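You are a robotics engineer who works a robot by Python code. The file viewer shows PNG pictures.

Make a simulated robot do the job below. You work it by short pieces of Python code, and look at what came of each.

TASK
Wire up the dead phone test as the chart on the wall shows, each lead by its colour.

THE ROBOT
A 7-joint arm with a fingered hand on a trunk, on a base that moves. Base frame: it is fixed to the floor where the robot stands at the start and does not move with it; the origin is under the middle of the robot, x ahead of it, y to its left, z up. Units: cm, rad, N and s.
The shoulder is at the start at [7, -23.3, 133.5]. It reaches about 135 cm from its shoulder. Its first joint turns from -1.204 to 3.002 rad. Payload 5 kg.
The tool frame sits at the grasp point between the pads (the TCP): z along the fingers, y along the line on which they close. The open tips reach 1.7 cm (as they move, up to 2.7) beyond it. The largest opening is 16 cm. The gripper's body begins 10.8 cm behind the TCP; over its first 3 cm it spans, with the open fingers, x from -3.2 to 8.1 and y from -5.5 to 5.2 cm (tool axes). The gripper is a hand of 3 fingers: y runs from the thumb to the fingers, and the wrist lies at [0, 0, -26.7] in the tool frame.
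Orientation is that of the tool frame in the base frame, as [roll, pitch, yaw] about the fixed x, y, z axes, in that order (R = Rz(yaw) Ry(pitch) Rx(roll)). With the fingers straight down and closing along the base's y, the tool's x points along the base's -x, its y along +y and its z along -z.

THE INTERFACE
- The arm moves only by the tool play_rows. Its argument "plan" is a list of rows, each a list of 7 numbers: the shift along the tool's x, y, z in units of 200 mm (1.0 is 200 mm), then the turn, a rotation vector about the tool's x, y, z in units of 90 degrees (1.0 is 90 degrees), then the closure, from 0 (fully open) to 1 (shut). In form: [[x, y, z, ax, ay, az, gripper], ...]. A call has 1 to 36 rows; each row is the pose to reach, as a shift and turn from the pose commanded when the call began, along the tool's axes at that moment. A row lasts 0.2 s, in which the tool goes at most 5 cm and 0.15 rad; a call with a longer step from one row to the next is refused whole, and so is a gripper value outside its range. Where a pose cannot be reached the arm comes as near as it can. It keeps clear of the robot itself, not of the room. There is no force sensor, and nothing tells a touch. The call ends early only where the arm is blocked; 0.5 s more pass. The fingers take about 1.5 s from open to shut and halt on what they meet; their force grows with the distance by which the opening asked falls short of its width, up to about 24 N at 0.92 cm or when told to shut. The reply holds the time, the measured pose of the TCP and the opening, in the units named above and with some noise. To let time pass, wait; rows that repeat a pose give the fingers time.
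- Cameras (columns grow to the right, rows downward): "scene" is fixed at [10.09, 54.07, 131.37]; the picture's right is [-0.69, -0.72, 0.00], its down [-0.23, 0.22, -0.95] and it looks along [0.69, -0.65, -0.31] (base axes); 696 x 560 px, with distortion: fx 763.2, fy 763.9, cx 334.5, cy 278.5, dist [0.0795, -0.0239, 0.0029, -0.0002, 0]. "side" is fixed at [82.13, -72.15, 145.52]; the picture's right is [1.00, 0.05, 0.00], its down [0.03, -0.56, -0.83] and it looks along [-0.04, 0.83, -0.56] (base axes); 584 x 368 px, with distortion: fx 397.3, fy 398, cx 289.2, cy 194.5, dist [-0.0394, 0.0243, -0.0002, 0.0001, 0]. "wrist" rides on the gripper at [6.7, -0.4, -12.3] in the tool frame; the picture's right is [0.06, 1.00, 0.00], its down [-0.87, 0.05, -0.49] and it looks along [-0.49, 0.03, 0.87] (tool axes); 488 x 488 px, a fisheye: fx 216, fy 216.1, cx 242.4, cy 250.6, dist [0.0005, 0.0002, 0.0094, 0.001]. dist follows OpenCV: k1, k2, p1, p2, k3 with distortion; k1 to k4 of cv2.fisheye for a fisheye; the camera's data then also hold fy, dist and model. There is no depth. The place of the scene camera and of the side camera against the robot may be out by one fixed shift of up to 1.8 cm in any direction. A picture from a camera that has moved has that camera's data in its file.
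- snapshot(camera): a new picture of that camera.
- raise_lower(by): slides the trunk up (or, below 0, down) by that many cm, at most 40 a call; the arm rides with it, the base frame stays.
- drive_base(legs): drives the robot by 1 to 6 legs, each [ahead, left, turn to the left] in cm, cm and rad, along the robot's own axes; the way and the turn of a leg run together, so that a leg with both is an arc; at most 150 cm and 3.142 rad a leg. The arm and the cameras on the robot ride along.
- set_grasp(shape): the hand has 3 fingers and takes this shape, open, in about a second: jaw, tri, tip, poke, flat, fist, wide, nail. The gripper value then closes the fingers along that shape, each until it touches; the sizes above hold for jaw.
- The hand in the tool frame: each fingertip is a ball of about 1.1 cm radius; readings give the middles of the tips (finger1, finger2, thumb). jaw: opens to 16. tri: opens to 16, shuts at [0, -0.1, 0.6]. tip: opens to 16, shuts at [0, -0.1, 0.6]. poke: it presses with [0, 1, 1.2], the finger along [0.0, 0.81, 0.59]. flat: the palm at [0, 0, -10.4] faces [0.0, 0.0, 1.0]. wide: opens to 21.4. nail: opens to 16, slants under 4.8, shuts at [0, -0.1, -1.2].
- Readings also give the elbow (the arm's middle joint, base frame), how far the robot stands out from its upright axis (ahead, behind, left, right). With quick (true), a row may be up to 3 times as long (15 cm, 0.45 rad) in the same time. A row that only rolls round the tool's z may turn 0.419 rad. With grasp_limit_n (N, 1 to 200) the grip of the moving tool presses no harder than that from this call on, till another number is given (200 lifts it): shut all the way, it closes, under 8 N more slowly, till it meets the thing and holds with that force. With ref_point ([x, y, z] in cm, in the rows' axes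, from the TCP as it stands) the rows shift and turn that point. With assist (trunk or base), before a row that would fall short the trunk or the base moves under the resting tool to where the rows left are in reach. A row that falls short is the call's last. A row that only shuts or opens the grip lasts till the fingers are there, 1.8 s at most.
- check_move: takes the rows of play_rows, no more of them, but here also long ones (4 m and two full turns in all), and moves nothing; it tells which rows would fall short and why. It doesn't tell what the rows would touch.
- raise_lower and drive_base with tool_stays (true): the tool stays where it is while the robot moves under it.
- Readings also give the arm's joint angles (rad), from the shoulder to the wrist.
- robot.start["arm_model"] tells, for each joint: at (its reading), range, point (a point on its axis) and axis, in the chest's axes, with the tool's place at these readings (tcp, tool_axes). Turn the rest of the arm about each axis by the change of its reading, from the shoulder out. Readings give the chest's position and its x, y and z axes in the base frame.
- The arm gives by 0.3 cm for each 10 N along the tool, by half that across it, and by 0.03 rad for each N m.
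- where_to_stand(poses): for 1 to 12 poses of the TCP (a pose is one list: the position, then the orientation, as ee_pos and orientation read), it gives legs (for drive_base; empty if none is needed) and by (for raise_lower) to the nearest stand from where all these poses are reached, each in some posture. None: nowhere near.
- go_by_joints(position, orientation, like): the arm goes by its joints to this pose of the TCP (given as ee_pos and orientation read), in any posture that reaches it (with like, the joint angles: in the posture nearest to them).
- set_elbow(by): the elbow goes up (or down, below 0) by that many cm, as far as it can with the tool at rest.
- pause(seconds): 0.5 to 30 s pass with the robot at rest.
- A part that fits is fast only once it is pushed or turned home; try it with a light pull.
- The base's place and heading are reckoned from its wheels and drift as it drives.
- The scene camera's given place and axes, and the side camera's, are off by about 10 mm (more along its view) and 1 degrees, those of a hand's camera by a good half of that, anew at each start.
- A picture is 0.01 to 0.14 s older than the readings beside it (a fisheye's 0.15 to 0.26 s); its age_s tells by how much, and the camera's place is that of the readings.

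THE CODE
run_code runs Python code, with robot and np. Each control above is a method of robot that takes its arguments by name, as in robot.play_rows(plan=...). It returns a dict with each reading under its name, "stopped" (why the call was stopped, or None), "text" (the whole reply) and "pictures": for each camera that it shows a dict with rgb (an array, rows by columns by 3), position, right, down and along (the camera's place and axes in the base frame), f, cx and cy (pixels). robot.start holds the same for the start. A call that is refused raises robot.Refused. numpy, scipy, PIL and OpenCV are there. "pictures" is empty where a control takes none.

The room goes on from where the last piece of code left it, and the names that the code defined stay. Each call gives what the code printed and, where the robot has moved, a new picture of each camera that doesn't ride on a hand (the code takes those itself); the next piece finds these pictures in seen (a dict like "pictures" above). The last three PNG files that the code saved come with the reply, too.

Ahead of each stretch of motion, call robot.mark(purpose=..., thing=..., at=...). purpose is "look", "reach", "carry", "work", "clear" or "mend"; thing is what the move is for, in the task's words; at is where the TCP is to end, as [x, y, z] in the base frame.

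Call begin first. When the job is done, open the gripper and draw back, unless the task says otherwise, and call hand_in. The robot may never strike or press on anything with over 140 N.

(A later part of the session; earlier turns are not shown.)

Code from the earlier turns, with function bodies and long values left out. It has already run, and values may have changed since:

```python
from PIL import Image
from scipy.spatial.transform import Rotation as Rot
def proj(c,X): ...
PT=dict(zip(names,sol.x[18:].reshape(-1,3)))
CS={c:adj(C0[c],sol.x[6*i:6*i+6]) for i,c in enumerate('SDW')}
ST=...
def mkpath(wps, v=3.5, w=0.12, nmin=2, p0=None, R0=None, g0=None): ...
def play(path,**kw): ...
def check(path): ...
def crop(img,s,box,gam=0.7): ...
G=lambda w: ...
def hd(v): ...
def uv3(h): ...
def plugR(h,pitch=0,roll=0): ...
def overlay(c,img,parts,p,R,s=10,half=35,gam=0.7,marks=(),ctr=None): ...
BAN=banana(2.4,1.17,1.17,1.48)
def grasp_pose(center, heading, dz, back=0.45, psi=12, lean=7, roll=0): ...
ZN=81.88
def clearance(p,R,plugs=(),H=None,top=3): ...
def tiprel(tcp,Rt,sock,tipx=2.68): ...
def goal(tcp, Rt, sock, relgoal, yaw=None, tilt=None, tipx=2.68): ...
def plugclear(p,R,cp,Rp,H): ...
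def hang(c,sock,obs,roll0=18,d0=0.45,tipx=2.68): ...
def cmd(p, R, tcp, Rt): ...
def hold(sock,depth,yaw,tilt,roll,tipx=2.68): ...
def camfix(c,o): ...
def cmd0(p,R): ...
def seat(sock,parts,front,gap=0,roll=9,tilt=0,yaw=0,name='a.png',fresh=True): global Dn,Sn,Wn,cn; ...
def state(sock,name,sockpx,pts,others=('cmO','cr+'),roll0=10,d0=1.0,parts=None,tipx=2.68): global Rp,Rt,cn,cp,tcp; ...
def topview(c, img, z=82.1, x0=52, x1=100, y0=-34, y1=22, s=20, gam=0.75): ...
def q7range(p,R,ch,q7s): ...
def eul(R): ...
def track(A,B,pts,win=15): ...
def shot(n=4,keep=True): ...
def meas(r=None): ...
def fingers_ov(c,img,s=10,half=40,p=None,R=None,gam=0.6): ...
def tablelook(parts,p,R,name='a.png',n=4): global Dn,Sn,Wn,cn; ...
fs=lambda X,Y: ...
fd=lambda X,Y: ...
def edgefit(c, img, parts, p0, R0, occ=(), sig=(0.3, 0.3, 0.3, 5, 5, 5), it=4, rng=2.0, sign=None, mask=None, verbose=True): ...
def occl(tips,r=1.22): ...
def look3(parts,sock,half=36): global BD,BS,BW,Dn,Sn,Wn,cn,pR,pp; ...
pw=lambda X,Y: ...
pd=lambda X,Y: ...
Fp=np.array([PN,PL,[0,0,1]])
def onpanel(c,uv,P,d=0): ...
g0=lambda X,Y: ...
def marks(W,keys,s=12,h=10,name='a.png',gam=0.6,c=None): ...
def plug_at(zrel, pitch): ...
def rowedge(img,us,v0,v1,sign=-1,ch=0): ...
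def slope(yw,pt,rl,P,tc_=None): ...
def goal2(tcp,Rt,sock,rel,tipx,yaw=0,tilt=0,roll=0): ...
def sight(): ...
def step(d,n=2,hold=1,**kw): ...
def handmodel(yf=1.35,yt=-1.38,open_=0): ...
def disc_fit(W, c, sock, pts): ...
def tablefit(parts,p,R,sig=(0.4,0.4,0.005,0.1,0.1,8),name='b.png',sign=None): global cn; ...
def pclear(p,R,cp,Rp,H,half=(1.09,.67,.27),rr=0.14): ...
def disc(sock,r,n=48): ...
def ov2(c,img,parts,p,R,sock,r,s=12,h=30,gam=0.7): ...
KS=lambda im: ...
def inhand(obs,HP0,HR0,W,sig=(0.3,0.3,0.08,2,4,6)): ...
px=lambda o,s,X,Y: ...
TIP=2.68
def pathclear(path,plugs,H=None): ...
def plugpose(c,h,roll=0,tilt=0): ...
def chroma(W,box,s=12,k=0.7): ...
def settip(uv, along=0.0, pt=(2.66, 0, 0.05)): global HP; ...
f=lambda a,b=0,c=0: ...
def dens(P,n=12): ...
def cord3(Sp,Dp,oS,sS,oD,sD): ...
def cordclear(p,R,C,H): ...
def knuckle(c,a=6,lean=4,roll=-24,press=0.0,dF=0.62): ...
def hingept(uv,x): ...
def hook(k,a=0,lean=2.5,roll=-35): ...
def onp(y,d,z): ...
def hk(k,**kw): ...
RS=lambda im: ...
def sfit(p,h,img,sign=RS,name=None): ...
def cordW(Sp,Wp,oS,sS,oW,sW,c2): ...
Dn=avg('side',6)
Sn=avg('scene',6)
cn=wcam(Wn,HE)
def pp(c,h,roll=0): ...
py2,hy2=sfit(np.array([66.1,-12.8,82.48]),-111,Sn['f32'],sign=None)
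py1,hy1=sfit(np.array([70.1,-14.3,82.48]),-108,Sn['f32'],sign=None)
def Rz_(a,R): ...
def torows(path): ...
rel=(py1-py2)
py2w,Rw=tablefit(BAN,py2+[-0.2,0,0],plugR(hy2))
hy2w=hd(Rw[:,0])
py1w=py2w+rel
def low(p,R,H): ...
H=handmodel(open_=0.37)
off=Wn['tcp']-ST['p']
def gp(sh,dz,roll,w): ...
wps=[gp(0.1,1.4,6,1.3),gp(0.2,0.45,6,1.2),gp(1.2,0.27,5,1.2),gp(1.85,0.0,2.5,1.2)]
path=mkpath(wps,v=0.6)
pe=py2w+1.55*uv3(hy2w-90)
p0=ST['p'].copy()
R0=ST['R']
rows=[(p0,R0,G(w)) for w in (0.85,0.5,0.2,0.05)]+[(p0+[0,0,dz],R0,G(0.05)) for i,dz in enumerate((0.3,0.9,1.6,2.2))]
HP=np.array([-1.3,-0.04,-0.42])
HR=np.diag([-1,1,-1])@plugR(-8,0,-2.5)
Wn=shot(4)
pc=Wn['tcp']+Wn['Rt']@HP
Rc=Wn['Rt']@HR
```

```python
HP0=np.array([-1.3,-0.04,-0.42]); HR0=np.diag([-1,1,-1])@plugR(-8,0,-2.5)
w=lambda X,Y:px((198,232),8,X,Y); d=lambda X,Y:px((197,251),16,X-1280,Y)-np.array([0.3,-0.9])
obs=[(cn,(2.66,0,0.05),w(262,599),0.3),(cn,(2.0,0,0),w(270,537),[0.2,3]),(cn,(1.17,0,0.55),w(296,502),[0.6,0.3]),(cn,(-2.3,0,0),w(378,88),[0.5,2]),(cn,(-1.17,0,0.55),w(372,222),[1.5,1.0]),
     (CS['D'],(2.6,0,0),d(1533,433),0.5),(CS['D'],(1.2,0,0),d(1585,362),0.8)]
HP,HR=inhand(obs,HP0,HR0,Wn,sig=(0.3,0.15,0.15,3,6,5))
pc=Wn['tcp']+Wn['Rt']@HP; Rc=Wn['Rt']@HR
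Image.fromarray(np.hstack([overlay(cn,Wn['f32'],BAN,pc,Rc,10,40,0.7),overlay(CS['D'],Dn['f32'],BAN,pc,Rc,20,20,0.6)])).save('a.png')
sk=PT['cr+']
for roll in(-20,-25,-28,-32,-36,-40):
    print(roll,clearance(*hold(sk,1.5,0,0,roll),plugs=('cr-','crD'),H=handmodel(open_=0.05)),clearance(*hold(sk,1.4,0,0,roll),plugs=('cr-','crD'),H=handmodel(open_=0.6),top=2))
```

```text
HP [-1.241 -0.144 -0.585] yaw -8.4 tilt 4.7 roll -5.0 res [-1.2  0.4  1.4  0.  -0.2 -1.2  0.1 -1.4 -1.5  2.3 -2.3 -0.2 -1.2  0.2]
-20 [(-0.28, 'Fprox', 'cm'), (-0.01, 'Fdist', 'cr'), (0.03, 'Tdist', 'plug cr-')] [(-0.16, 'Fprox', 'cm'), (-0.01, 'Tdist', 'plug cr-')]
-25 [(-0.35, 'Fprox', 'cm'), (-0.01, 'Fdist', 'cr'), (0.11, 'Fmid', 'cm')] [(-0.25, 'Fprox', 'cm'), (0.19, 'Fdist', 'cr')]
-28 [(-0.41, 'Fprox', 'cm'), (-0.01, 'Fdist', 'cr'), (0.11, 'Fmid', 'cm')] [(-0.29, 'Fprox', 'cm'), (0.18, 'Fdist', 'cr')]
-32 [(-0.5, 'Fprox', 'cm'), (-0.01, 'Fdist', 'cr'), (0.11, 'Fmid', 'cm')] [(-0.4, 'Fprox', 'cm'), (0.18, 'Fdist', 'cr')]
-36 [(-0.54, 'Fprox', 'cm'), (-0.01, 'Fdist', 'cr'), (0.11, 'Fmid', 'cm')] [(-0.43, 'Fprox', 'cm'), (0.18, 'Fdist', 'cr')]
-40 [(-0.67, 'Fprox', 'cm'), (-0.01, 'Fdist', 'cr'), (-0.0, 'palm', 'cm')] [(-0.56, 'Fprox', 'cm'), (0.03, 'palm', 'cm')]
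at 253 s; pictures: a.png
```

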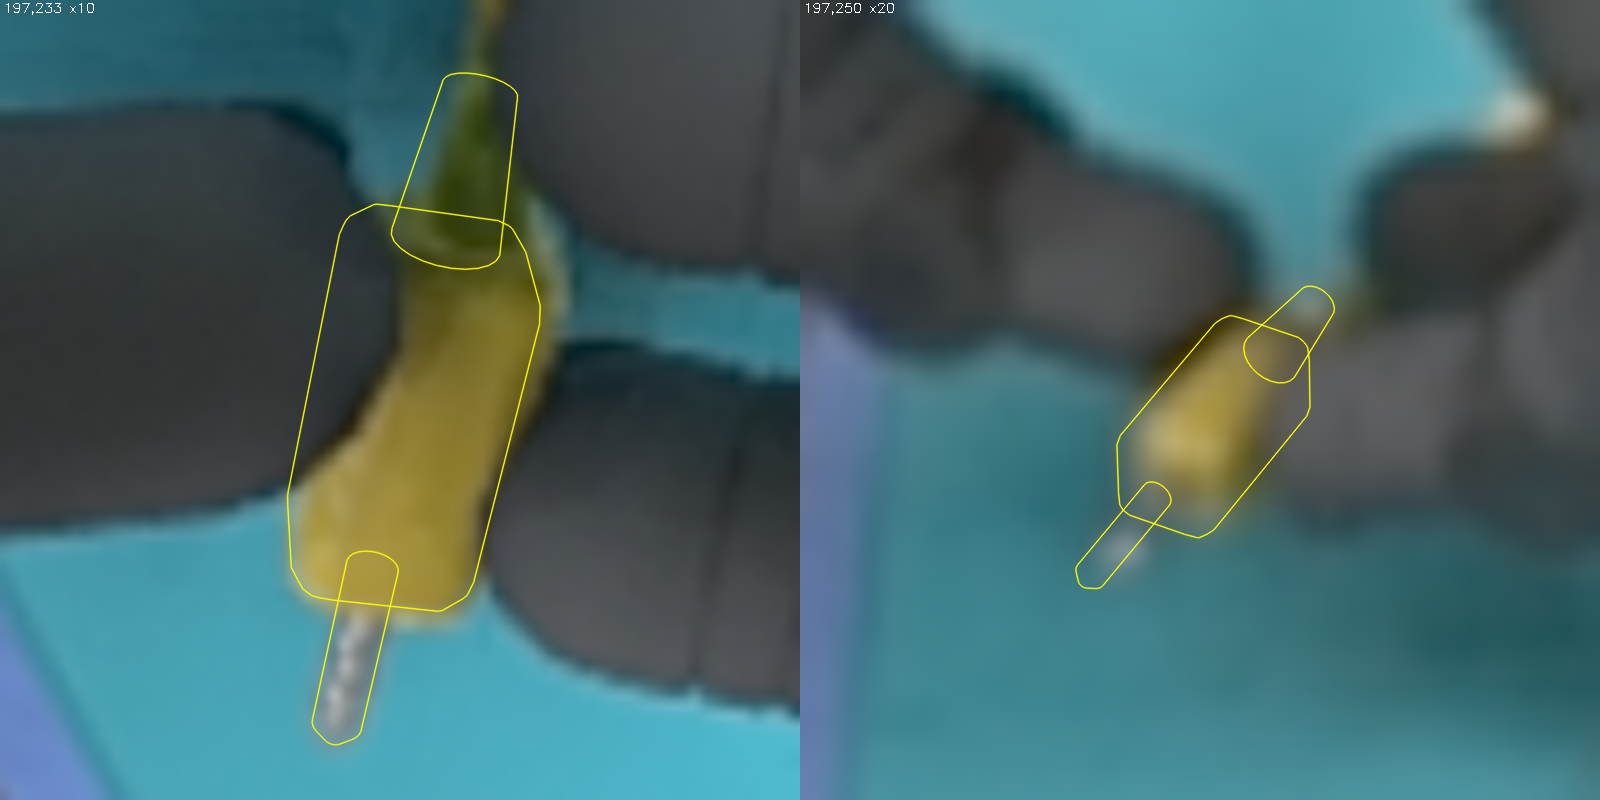

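```python
occ=[(Wn['tcp']+Wn['Rt']@o,r_) for o,r_ in occl(Wn['tips'])]
p_,R_=pc.copy(),Rc@Rot.from_rotvec([np.radians(8),0,0]).as_matrix()
for rng in(3,1.6): p_,R_=edgefit(cn,Wn['f32'],BAN,p_,R_,occ,sig=(0.15,0.15,0.08,10,2,3),rng=rng,it=3)
hp=Wn['Rt'].T@(p_-Wn['tcp']); hr_=Wn['Rt'].T@R_; a=Rot.from_matrix(np.diag([-1.,1,-1])@hr_).as_euler('ZYX',degrees=True); print(hp,'yaw %.1f tilt %.1f roll %.1f'%(a[0],-a[1],a[2]))
Image.fromarray(np.hstack([overlay(cn,Wn['f32'],BAN,p_,R_,10,40,0.7),overlay(CS['D'],Dn['f32'],BAN,p_,R_,20,20,0.6)])).save('a.png')
HP=hp; HR=np.diag([-1,1,-1])@plugR(a[0],-a[1],-2.5)
for tilt in(0,3,5):
  for roll in(-22,-26,-30):
    print(tilt,roll,clearance(*hold(sk,1.5,0,tilt,roll),plugs=('cr-','crD'),H=handmodel(open_=0.05)),clearance(*hold(sk,0.7,0,tilt,roll),plugs=('cr-','crD'),H=handmodel(open_=0.05),top=2))
```

```text
edge fit change [-0.29  0.05  0.44 -0.63  1.62 -1.11] n 73 rms px 0.56 mean -0.04
edge fit change [-0.1  -0.01  0.15 -2.31  1.12  0.14] n 75 rms px 0.49 mean -0.01
[-0.817 -0.073 -1.153] yaw -9.3 tilt 1.9 roll 0.1
0 -22 [(-0.37, 'Fdist', 'cr'), (-0.35, 'Tdist', 'plug cr-'), (-0.33, 'Fprox', 'cm')] [(-0.35, 'Tdist', 'plug cr-'), (-0.03, 'Tmid', 'plug cr-')]
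0 -26 [(-0.39, 'Fprox', 'cm'), (-0.37, 'Fdist', 'cr'), (-0.18, 'Fmid', 'cm')] [(-0.13, 'Tdist', 'plug cr-'), (0.22, 'Tmid', 'plug cr-')]
0 -30 [(-0.42, 'Fprox', 'cm'), (-0.37, 'Fdist', 'cr'), (-0.18, 'Fmid', 'cm')] [(0.08, 'Tdist', 'plug cr-'), (0.38, 'Fprox', 'cm')]
3 -22 [(-0.42, 'Tdist', 'plug cr-'), (-0.4, 'Fdist', 'cr'), (-0.2, 'Fmid', 'cm')] [(-0.45, 'Tdist', 'plug cr-'), (-0.1, 'Tmid', 'plug cr-')]
3 -26 [(-0.4, 'Fdist', 'cr'), (-0.2, 'Fmid', 'cm'), (-0.2, 'Tdist', 'plug cr-')] [(-0.24, 'Tdist', 'plug cr-'), (0.15, 'Tmid', 'plug cr-')]
3 -30 [(-0.41, 'Fdist', 'cr'), (-0.21, 'Fmid', 'cm'), (-0.16, 'Fdist', 'cm')] [(-0.03, 'Tdist', 'plug cr-'), (0.39, 'Fdist', 'cr')]
5 -22 [(-0.46, 'Tdist', 'plug cr-'), (-0.42, 'Fdist', 'cr'), (-0.22, 'Fmid', 'cm')] [(-0.52, 'Tdist', 'plug cr-'), (-0.18, 'Tmid', 'plug cr-')]
5 -26 [(-0.43, 'Fdist', 'cr'), (-0.25, 'Tdist', 'plug cr-'), (-0.22, 'Fmid', 'cm')] [(-0.31, 'Tdist', 'plug cr-'), (0.08, 'Tmid', 'plug cr-')]
5 -30 [(-0.43, 'Fdist', 'cr'), (-0.24, 'Fmid', 'cm'), (-0.2, 'Fdist', 'cm')] [(-0.1, 'Tdist', 'plug cr-'), (0.32, 'Tmid', 'plug cr-')]
at 253 s; pictures: a.png
```

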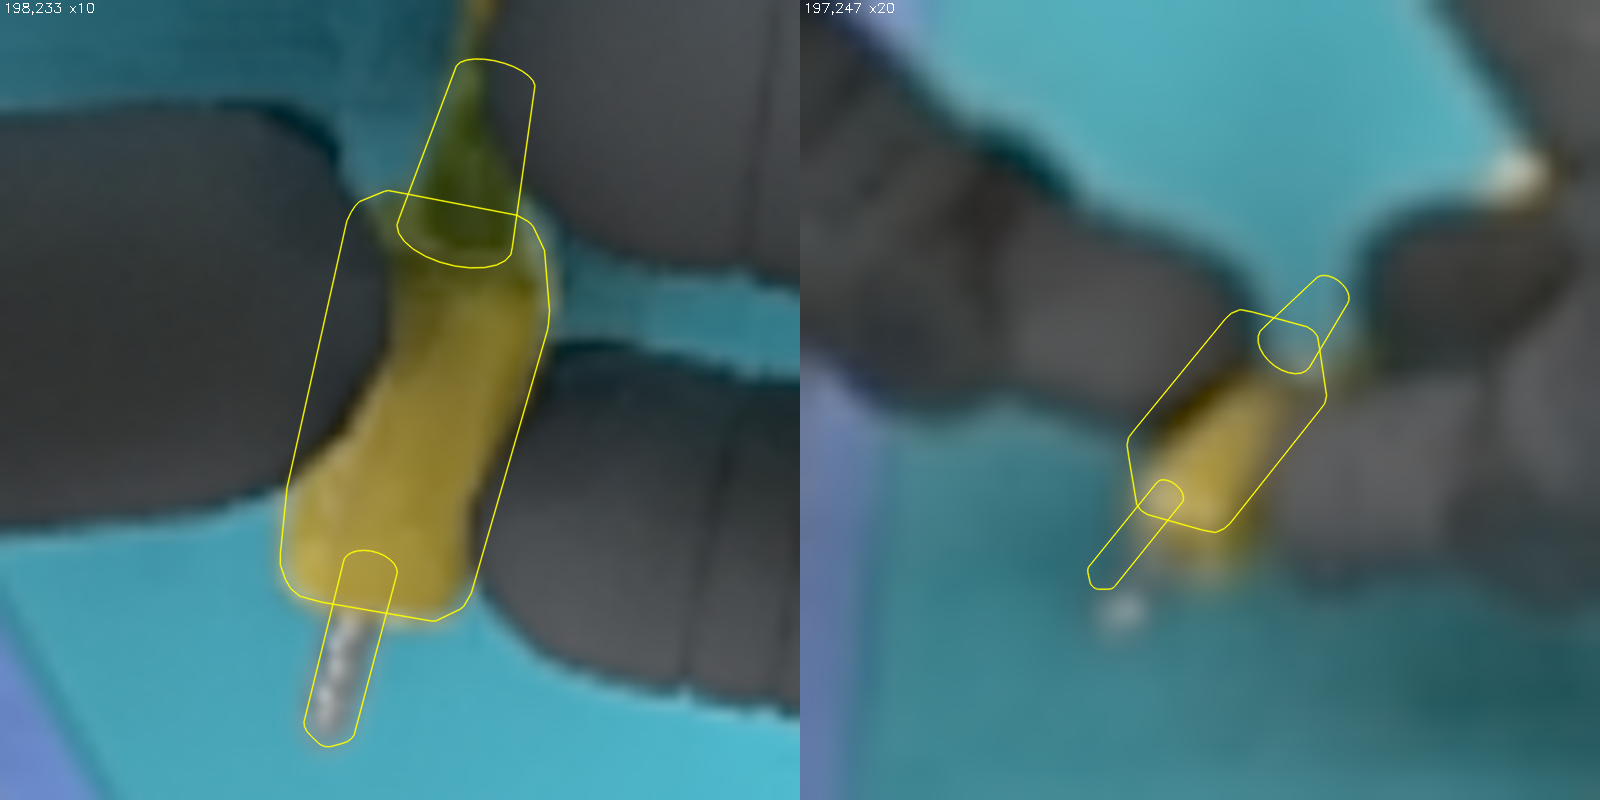

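```python
HP=np.array([-1.26,-0.09,-0.56]); HR=np.diag([-1,1,-1])@plugR(-9.5,4.5,-2.5)
for tilt in(0,2.5,4.5):
  for roll in(-24,-28,-32):
    print(tilt,roll,clearance(*hold(sk,1.5,0,tilt,roll),plugs=('cr-','crD'),H=handmodel(open_=0.05)),clearance(*hold(sk,0.7,0,tilt,roll),plugs=('cr-','crD'),H=handmodel(open_=0.05),top=2))
ROLL=-29; TILT=2.5
off=Wn['tcp']-ST['p']; g=ST['g']; print(off)
def pq(c,h,roll=0,tilt=4.5):
    p,R=plugpose(c,h,roll,tilt); return p-off,R,g
pf,Rf=hold(sk,-1.4,0,TILT,ROLL)
wps=[pq([65.5,-12,87.0],-102),pq([71,-10,88.8],-65),pq([78,-9,88.8],-25,-12),pq([83.5,-8.9,87.4],3,-26,3),(pf-off+[-0.05,0.1,0.05],Rf,g)]
path=mkpath(wps,v=2.2,w=0.115); print(len(path)); pathclear([(p+off,R,g) for p,R,g in path[-8:]],('cr-','crD')); check(path)
```

```text
0 -24 [(-0.25, 'Fprox', 'cm'), (0.03, 'Fdist', 'cr'), (0.19, 'Fmid', 'cm')] [(0.41, 'Tdist', 'plug cr-'), (0.54, 'Fprox', 'cm')]
0 -28 [(-0.27, 'Fprox', 'cm'), (0.03, 'Fdist', 'cr'), (0.19, 'Fmid', 'cm')] [(0.48, 'Fprox', 'cm'), (0.62, 'Tdist', 'plug cr-')]
0 -32 [(-0.4, 'Fprox', 'cm'), (0.03, 'Fdist', 'cr'), (0.19, 'Fmid', 'cm')] [(0.4, 'Fprox', 'cm'), (0.83, 'Fdist', 'cr')]
2.5 -24 [(-0.0, 'Fprox', 'cm'), (0.03, 'Fdist', 'cr'), (0.2, 'Fmid', 'cm')] [(0.32, 'Tdist', 'plug cr-'), (0.59, 'Tmid', 'plug cr-')]
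2.5 -28 [(-0.03, 'Fprox', 'cm'), (0.02, 'Fdist', 'cr'), (0.18, 'Fmid', 'cm')] [(0.53, 'Tdist', 'plug cr-'), (0.73, 'Fprox', 'cm')]
2.5 -32 [(-0.15, 'Fprox', 'cm'), (0.02, 'Fdist', 'cr'), (0.17, 'Fmid', 'cm')] [(0.65, 'Fprox', 'cm'), (0.74, 'Tdist', 'plug cr-')]
4.5 -24 [(0.03, 'Fdist', 'cr'), (0.19, 'Fmid', 'cm'), (0.2, 'Fprox', 'cm')] [(0.25, 'Tdist', 'plug cr-'), (0.54, 'Tmid', 'plug cr-')]
4.5 -28 [(0.02, 'Fdist', 'cr'), (0.16, 'Fprox', 'cm'), (0.17, 'Fmid', 'cm')] [(0.46, 'Tdist', 'plug cr-'), (0.77, 'Tmid', 'plug cr-')]
4.5 -32 [(0.01, 'Fdist', 'cr'), (0.05, 'Fprox', 'cm'), (0.16, 'Fmid', 'cm')] [(0.68, 'Tdist', 'plug cr-'), (0.81, 'Fdist', 'cr')]
[-0.137 -0.194  0.214]
24
0 [78.  -8.7 88.1] [(8.34, 'Fprox', 'cm')]
1 [78.9 -8.9 87.9] [(7.69, 'Fdist', 'relief cr-')]
2 [79.9 -9.1 87.6] [(6.91, 'Fdist', 'relief cr-')]
3 [81.  -9.2 87.3] [(5.75, 'Tmid', 'relief cr-')]
4 [82.3 -9.3 86.9] [(4.25, 'Tmid', 'relief cr-')]
5 [84.  -9.2 86.5] [(2.6, 'Tmid', 'relief cr-')]
6 [85.8 -9.  86. ] [(1.35, 'Tmid', 'relief cr-')]
7 [86.5 -8.9 85.8] [(1.05, 'Tdist', 'relief cr-')]
every row is in reach
fingertips at the last pose, as now bent (base frame): [[84.9, -7.8, 86.4], [87.8, -7.0, 86.1], [87.1, -9.6, 87.6]]
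at 253 s; pictures: scene, side
```

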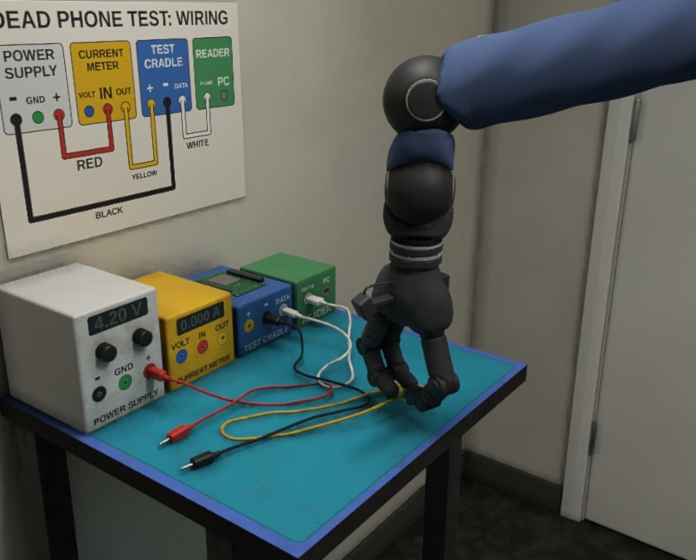

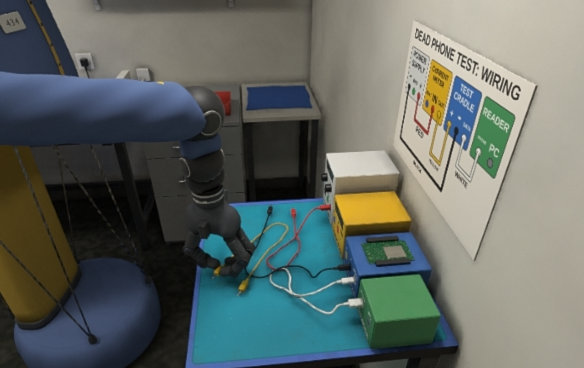

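```python
ROLL=-27
pf,Rf=hold(sk,-1.4,0,TILT,ROLL)
wps[-1]=(pf-off+[-0.05,0.1,0.05],Rf,g); path=mkpath(wps,v=2.2,w=0.115)
robot.mark(purpose='carry',thing='yellow lead, plug to the cradle + socket',at=[float(x) for x in path[-1][0]])
r=play(path)
look3(BAN,sk)
Image.fromarray(crop(Wn['f32'],3,(0,0,488,488))).save('c.png')
```

```text
stopped None | t 258.0 | pos [86.45 -8.69 85.72] err [-0.159  0.001  0.153] roterr deg [-0.09  -0.024 -0.18 ] | open 0.53
  tips [[1.5, 1.27, -1.18], [-1.55, 1.33, -1.19], [-0.09, -1.39, -1.41]] q [1.696, 0.447, -2.251, 1.18, -1.3, -0.003, 0.452] elbow [51.94, -11.27, 139.13]
tcp [86.568 -8.877 85.649] boxes [194 262 266 334] [318 237 354 273]
at 258 s; pictures: scene, side, a.png, o.png, c.png
```

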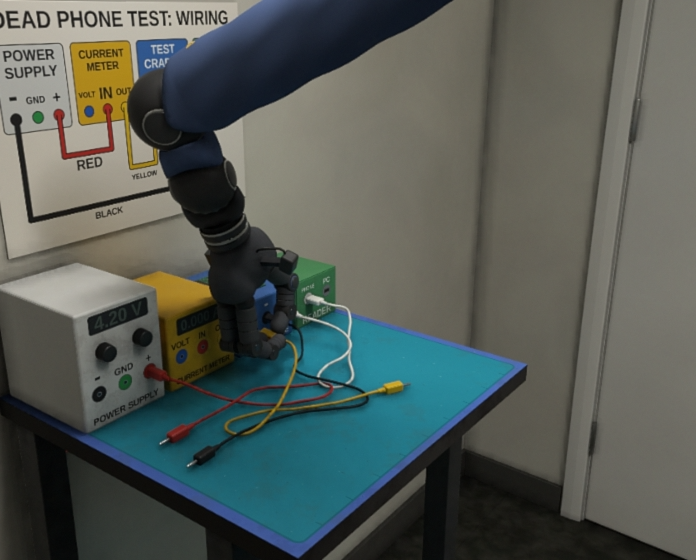

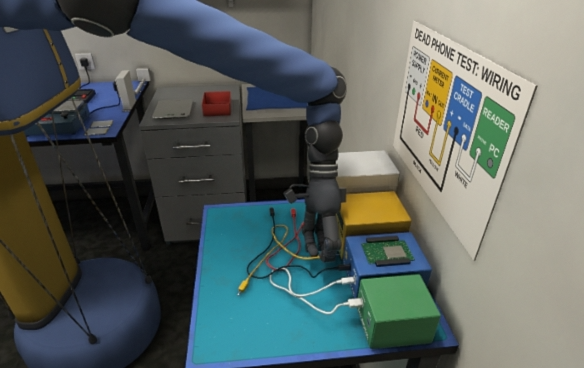

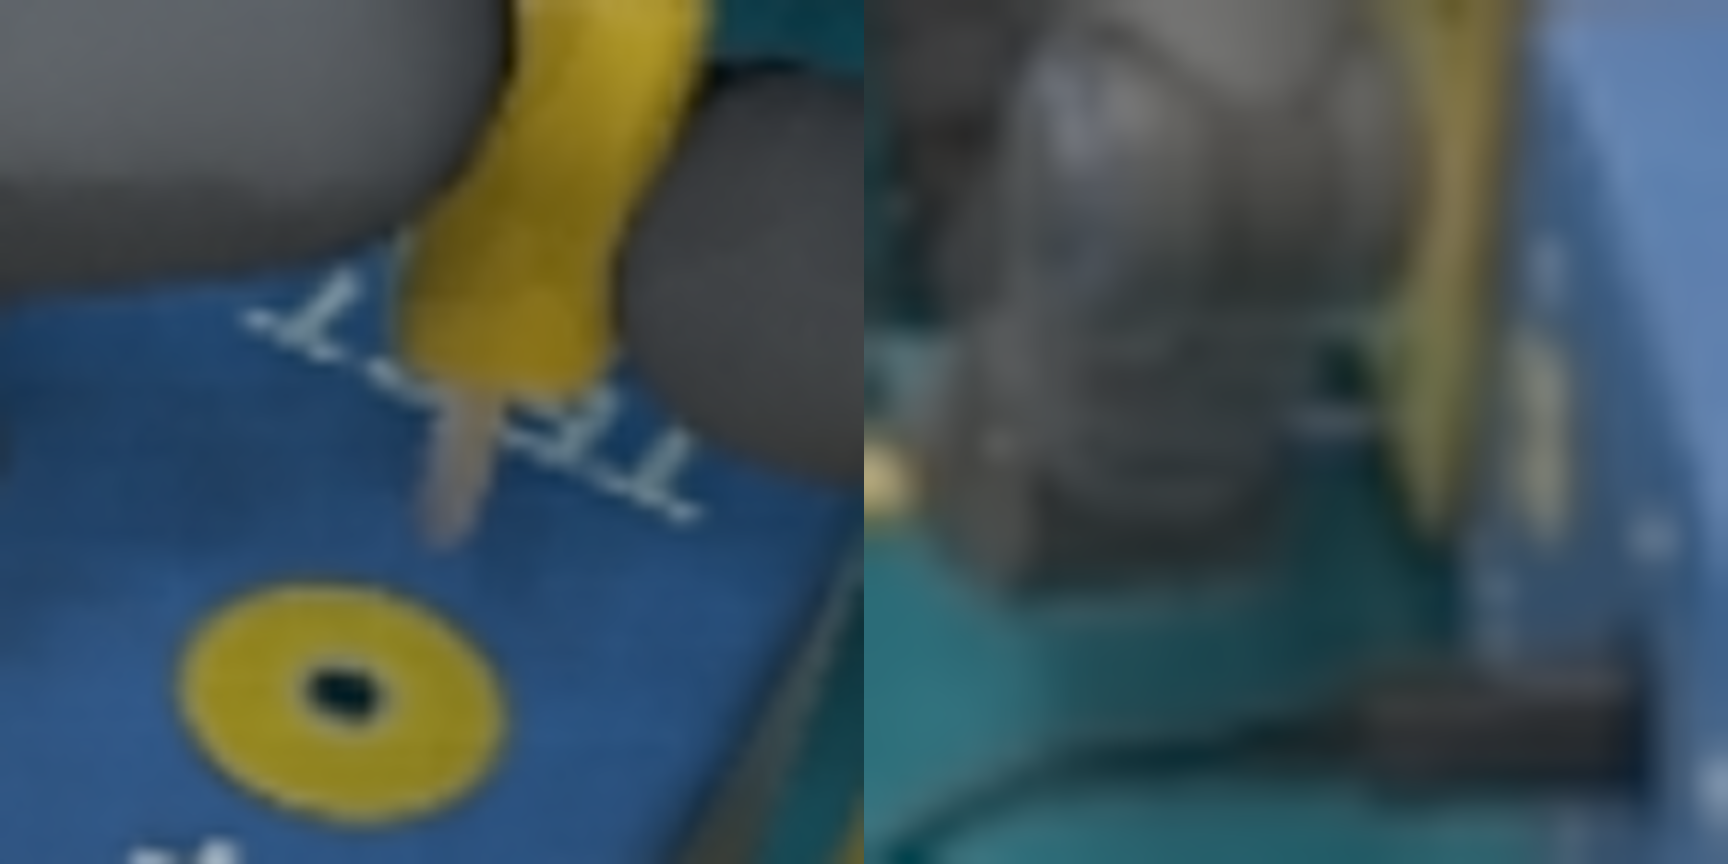

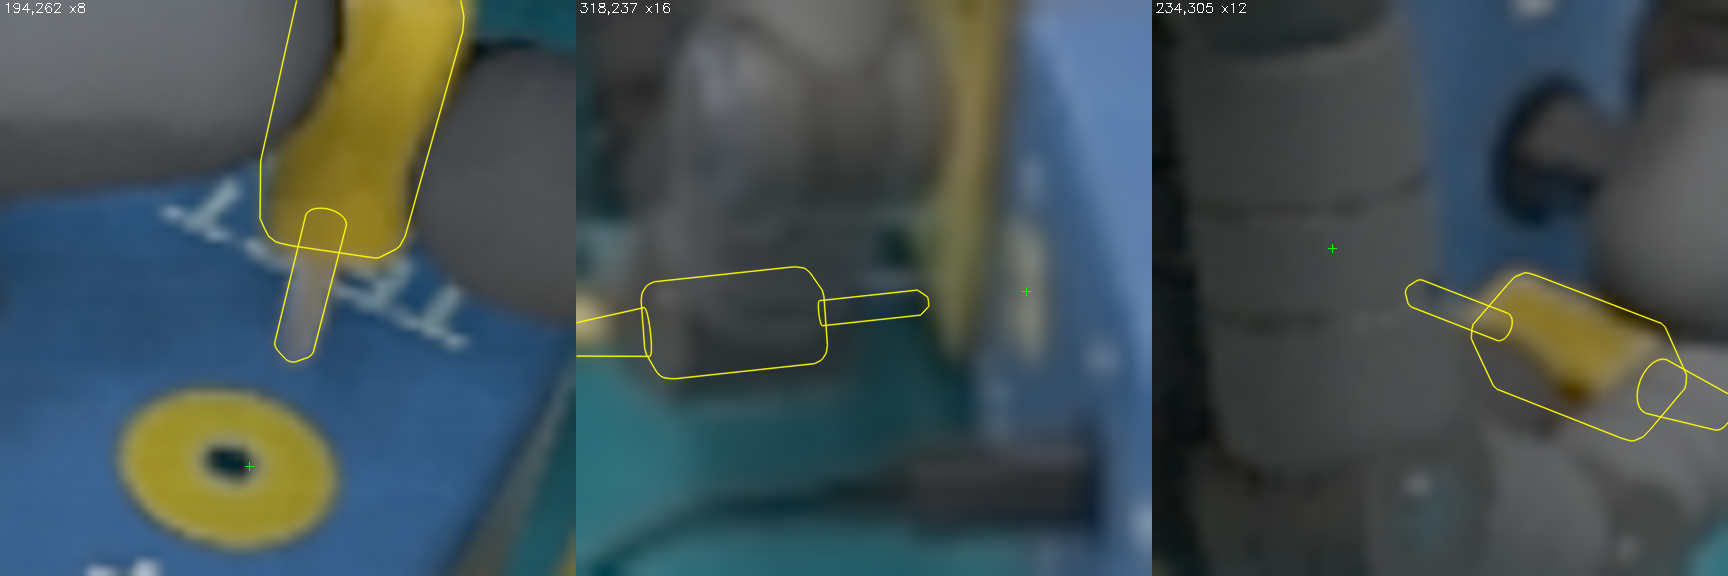

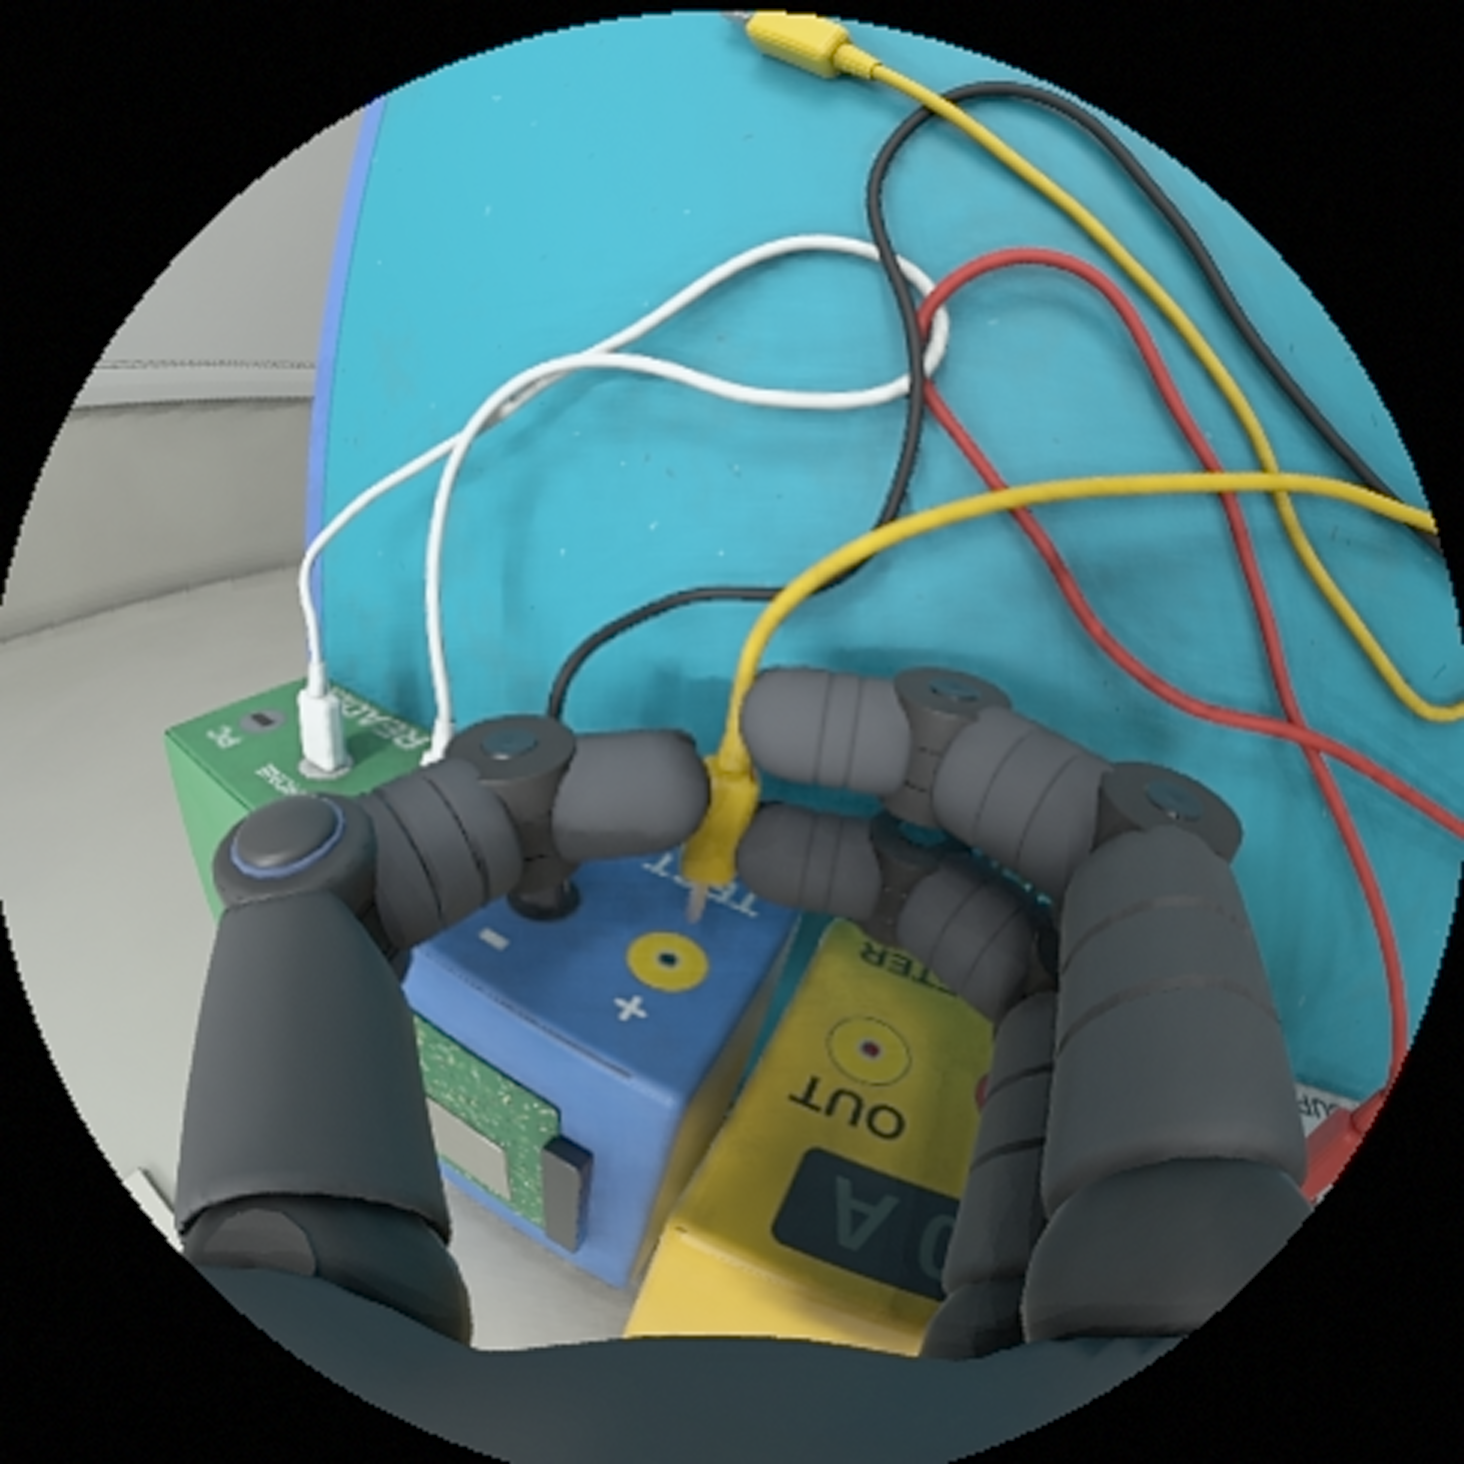

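```python
print([k for k in PT])
m=marks(Wn,['cr+','cmO','crTFL','cmTFR','rdTFR','rdP'],s=14,h=11,name='a.png')
```

```text
['tNL', 'tNR', 'psTFL', 'psTFR', 'psTBR', 'psTBL', 'psBFL', 'cmTFL', 'cmTFR', 'cmTBR', 'rdTFL', 'rdTFR', 'rdTBR', 'rdTBL', 'rdBFR', 'crTFL', 'crTFR', 'ps-', 'psG', 'ps+', 'cmV', 'cmI', 'cr+', 'cr-', 'rdP', 'rdC', 'k1', 'k2', 'r1', 'r2', 'y1', 'y2', 'wA', 'wC', 'cmO', 'crD', 'k1t', 'k2t', 'r1t', 'r2t', 'y1t', 'knL', 'knR']
at 258 s; pictures: a.png
```

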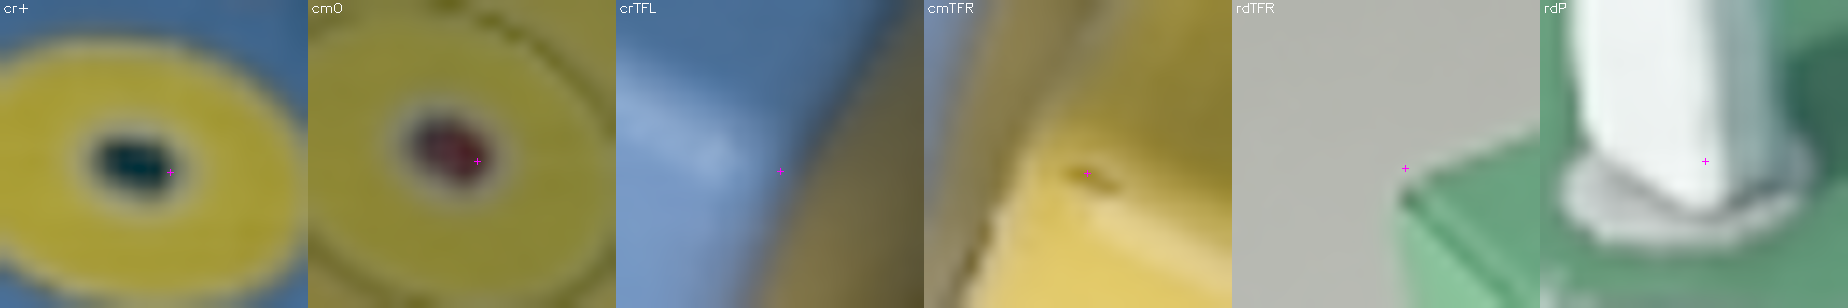

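```python
cn,tcp,Rt=camfix(Wn,{'cr+':m('cr+',135,166),'cmO':m('cmO',450,151)})
W2=dict(Wn); W2['tcp']=tcp; W2['Rt']=Rt
pd_=lambda X,Y:np.array([BD[0]+(X-864+0.5)/24-0.5,BD[1]+(Y+0.5)/24-0.5])
tiprel(tcp,Rt,sk)
print('side px of pin top (model)',(proj(CS['D'],tcp+Rt@(HP+HR@[2.0,0,0])+[0,-0.05,0.12])[0]-BD[:2]+0.5)*24+[864,0],' socket',(proj(CS['D'],sk)[0]-BD[:2]+0.5)*24+[864,0],'cr-',(proj(CS['D'],PT['cr-'])[0]-BD[:2]+0.5)*24+[864,0])
pc=tcp+Rt@HP; Rc=Rt@HR
Image.fromarray(np.hstack([overlay(cn,Wn['f32'],BAN,pc,Rc,10,36,0.7,marks=[sk],ctr=(pc+sk)/2),overlay(CS['D'],Dn['f32'],BAN,pc,Rc,20,18,0.6,marks=[sk],ctr=(pc+sk)/2)])).save('a.png')
Image.fromarray(np.hstack([overlay(CS['S'],Sn['f32'],BAN,pc,Rc,18,20,0.5,marks=[sk,PT['cr-']]),overlay(CS['S'],Sn['f32'],[],pc,Rc,18,20,0.5)])).save('b.png')
```

```text
shift [-0.002  0.153 -0.059] res [ 1.1 -0.7 -0.6  0.9]
tip rel (in,left,up) [-1.316  0.255 -0.206] yaw 0.0 tilt 2.5
side px of pin top (model) [1317.529  447.706]  socket [1539.322  437.432] cr- [1635.898  726.853]
at 258 s; pictures: a.png, b.png
```

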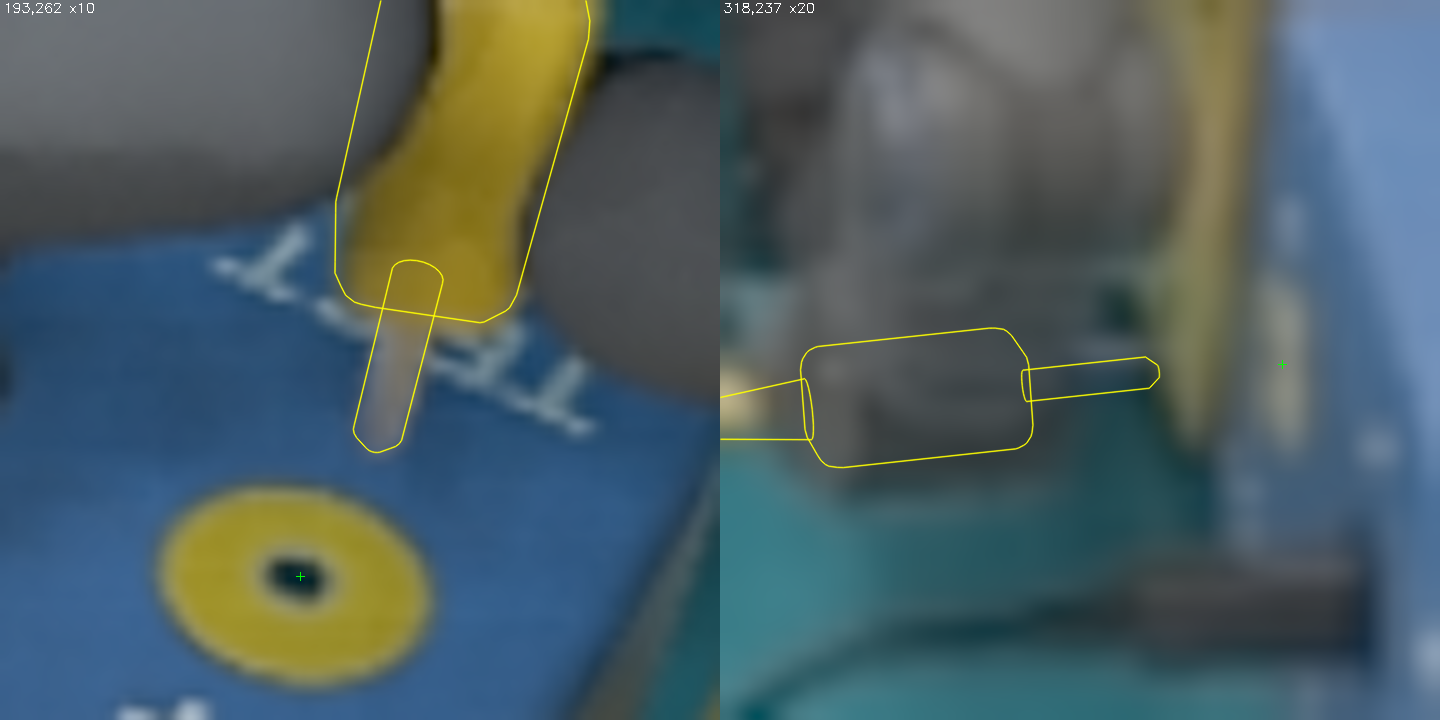

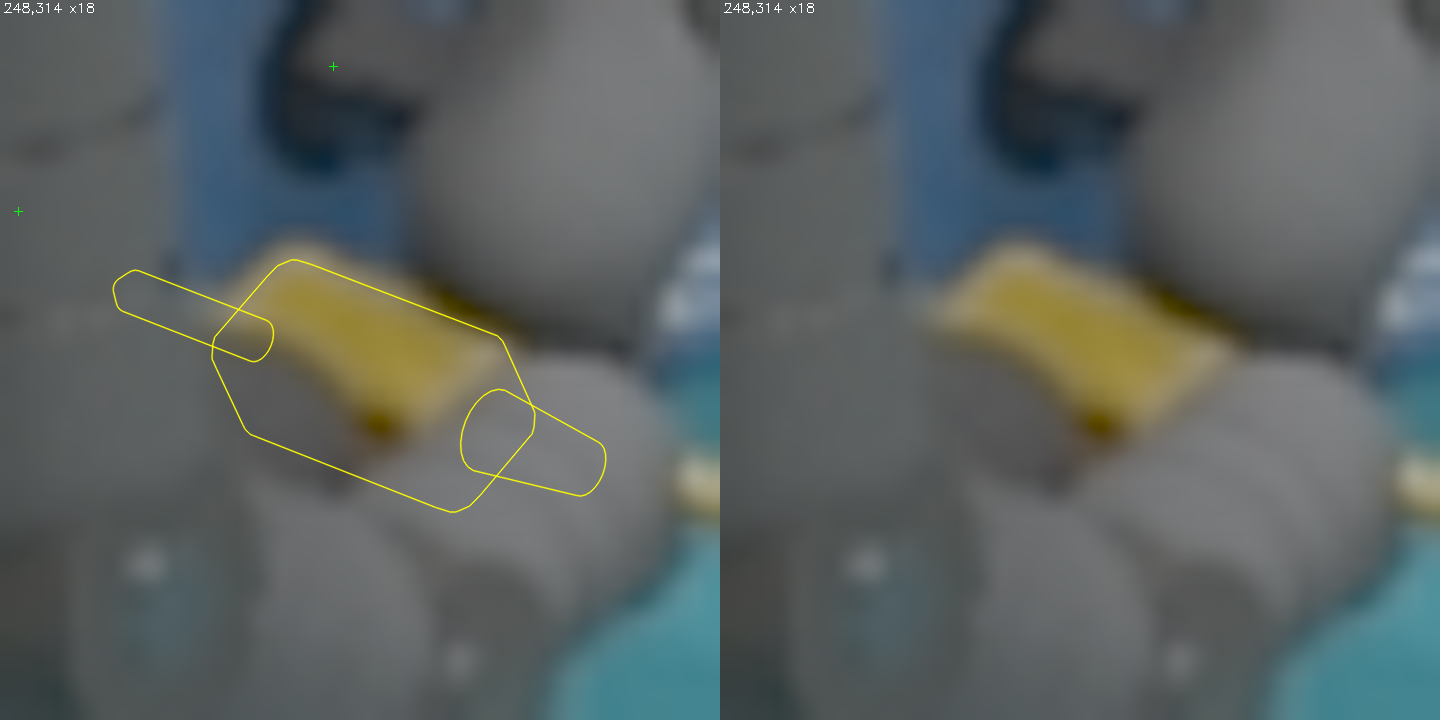

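```python
settip(pw(443,544),along=-0.2)
rel=tiprel(tcp,Rt,sk); s_=sight(); print(s_)
tgt=-s_*0.5/s_[0]; print('target rel',tgt)
pg,Rg=goal2(tcp,Rt,sk,tgt,TIP,0,TILT,ROLL); print('move',Fp@(pg-ST['p']))
robot.mark(purpose='carry',thing='yellow lead, plug to the cradle + socket',at=[float(x) for x in pg])
r=play(mkpath([(pg,Rg,ST['g'])],v=0.5)+[(pg,Rg,ST['g'])])
look3(BAN,sk)
```

```text
HP [-1.145 -0.055 -0.727]
tip rel (in,left,up) [-1.428  0.342 -0.057] yaw 0.0 tilt 2.5
[ 0.671 -0.227 -0.706]
target rel [-0.5    0.169  0.526]
move [ 0.929 -0.169  0.58 ]
stopped None | t 259.1 | pos [87.45 -8.9  86.42] err [-0.103 -0.183  0.273] roterr deg [-0.164 -0.106 -0.034] | open 0.53
  tips [[1.5, 1.27, -1.18], [-1.55, 1.33, -1.19], [-0.09, -1.39, -1.41]] q [1.702, 0.435, -2.255, 1.152, -1.3, 0.01, 0.435] elbow [51.91, -10.88, 139.07]
tcp [87.439 -8.923 86.439] boxes [200 255 272 327] [320 236 356 272]
at 259 s; pictures: scene, side, a.png, o.png
```

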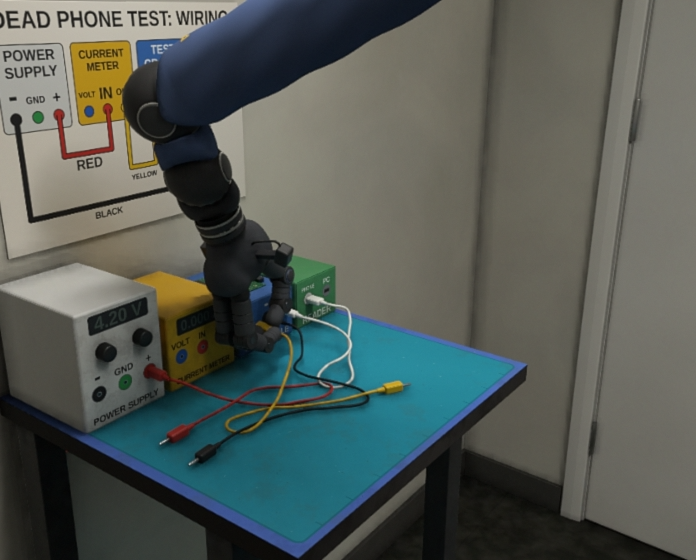

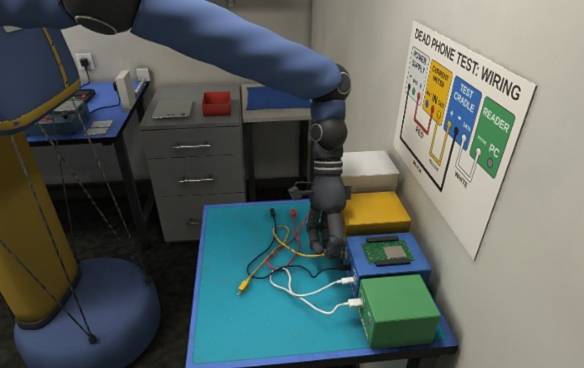

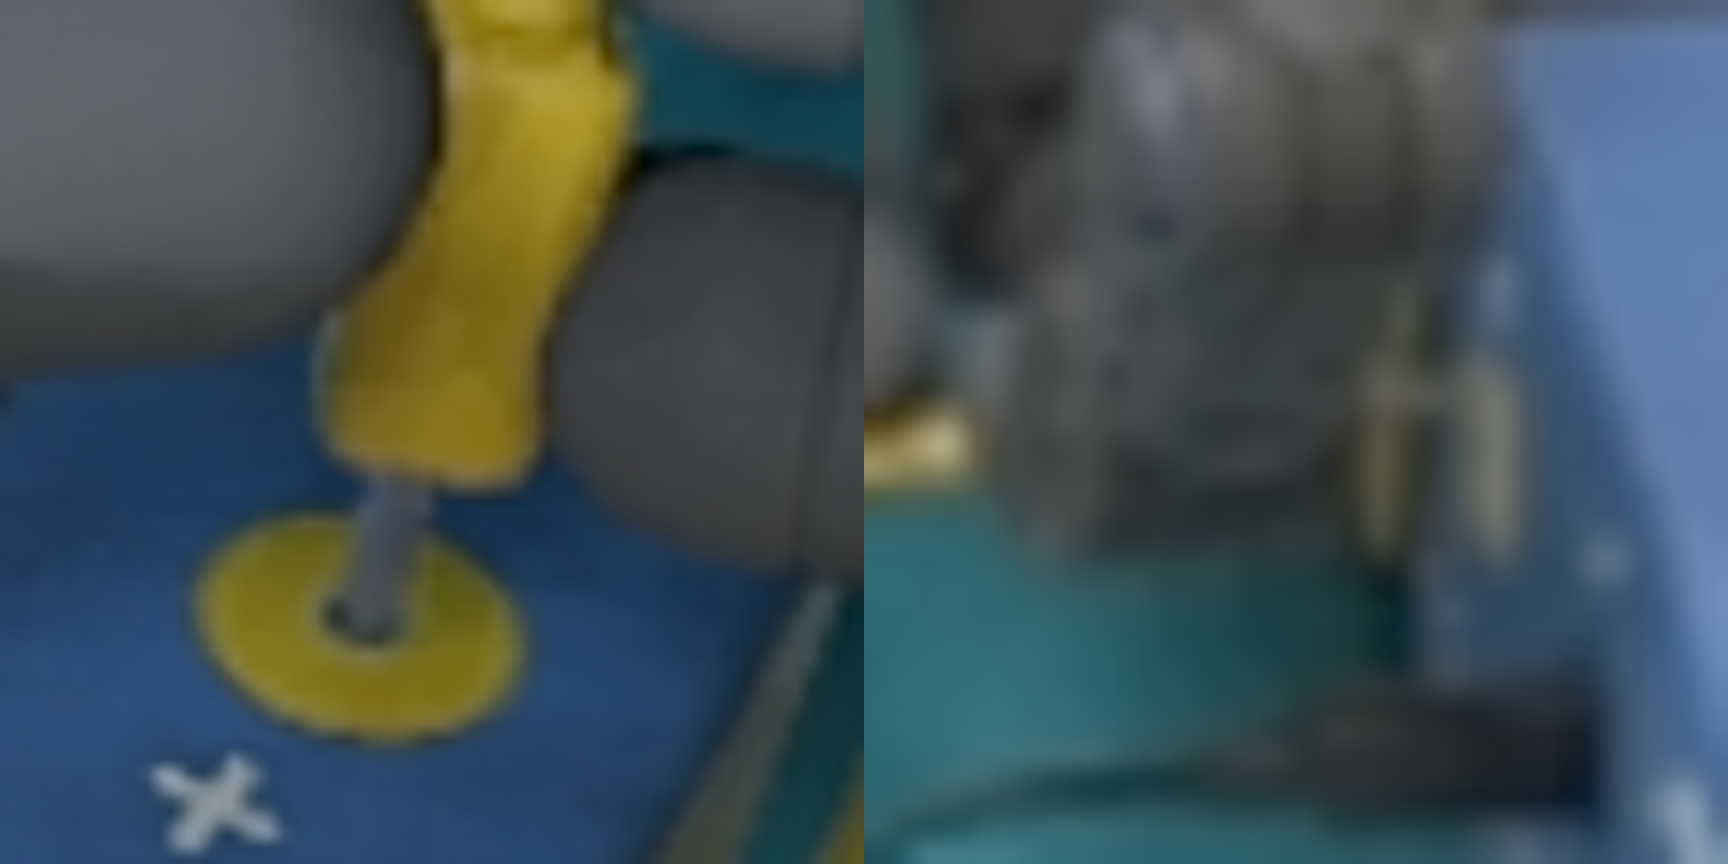

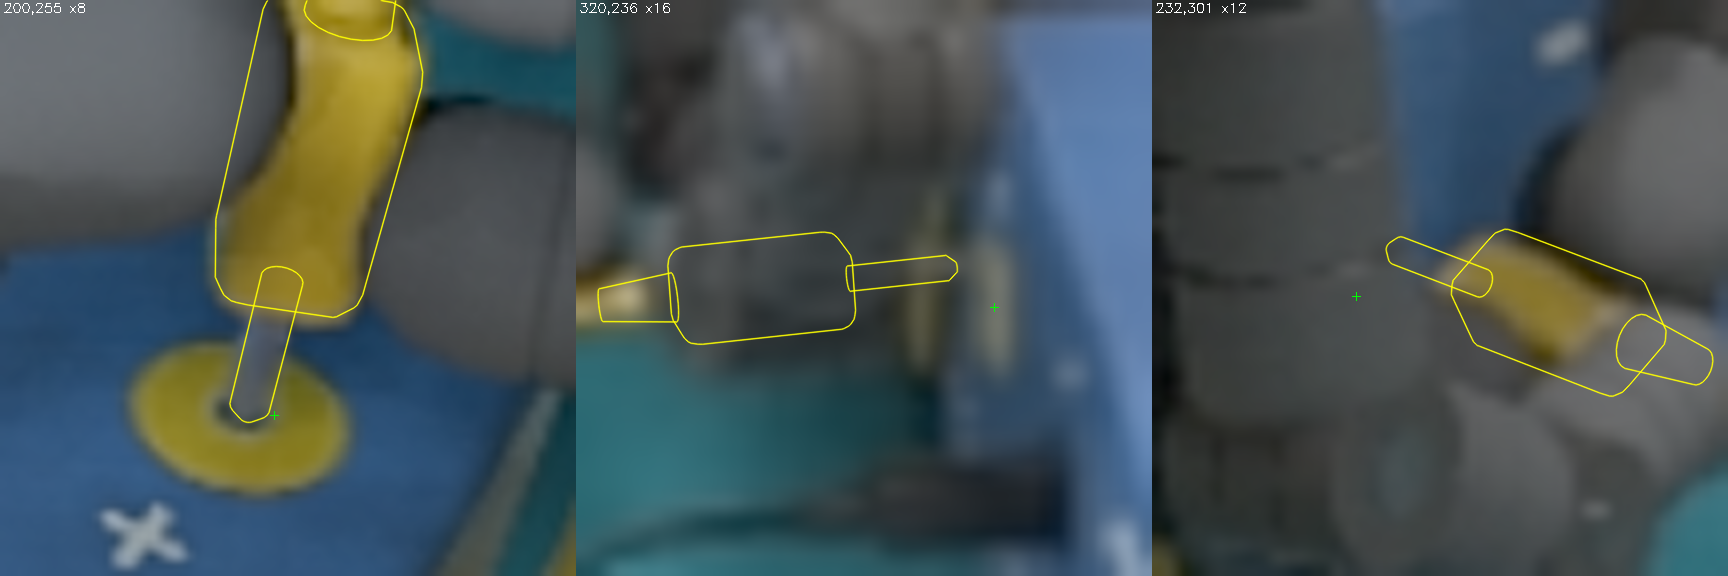

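```python
robot.mark(purpose='carry',thing='yellow lead, plug to the cradle + socket',at=[float(x) for x in ST['p']+Fp.T@np.array([0.42,-0.19,-0.56])])
r=step([0.42,-0.19,-0.56])
look3(BAN,sk)
```

```text
stopped None | t 260.3 | pos [88.07 -8.94 85.81] err [ 0.073 -0.099  0.223] roterr deg [ 0.187 -0.307 -0.119] | open 0.53
  tips [[1.5, 1.27, -1.18], [-1.55, 1.33, -1.19], [-0.09, -1.39, -1.41]] q [1.689, 0.429, -2.257, 1.129, -1.288, 0.016, 0.424] elbow [52.09, -10.72, 138.91]
tcp [88.043 -9.071 85.656] boxes [200 255 272 327] [321 237 357 273]
at 260 s; pictures: scene, side, a.png, o.png
```

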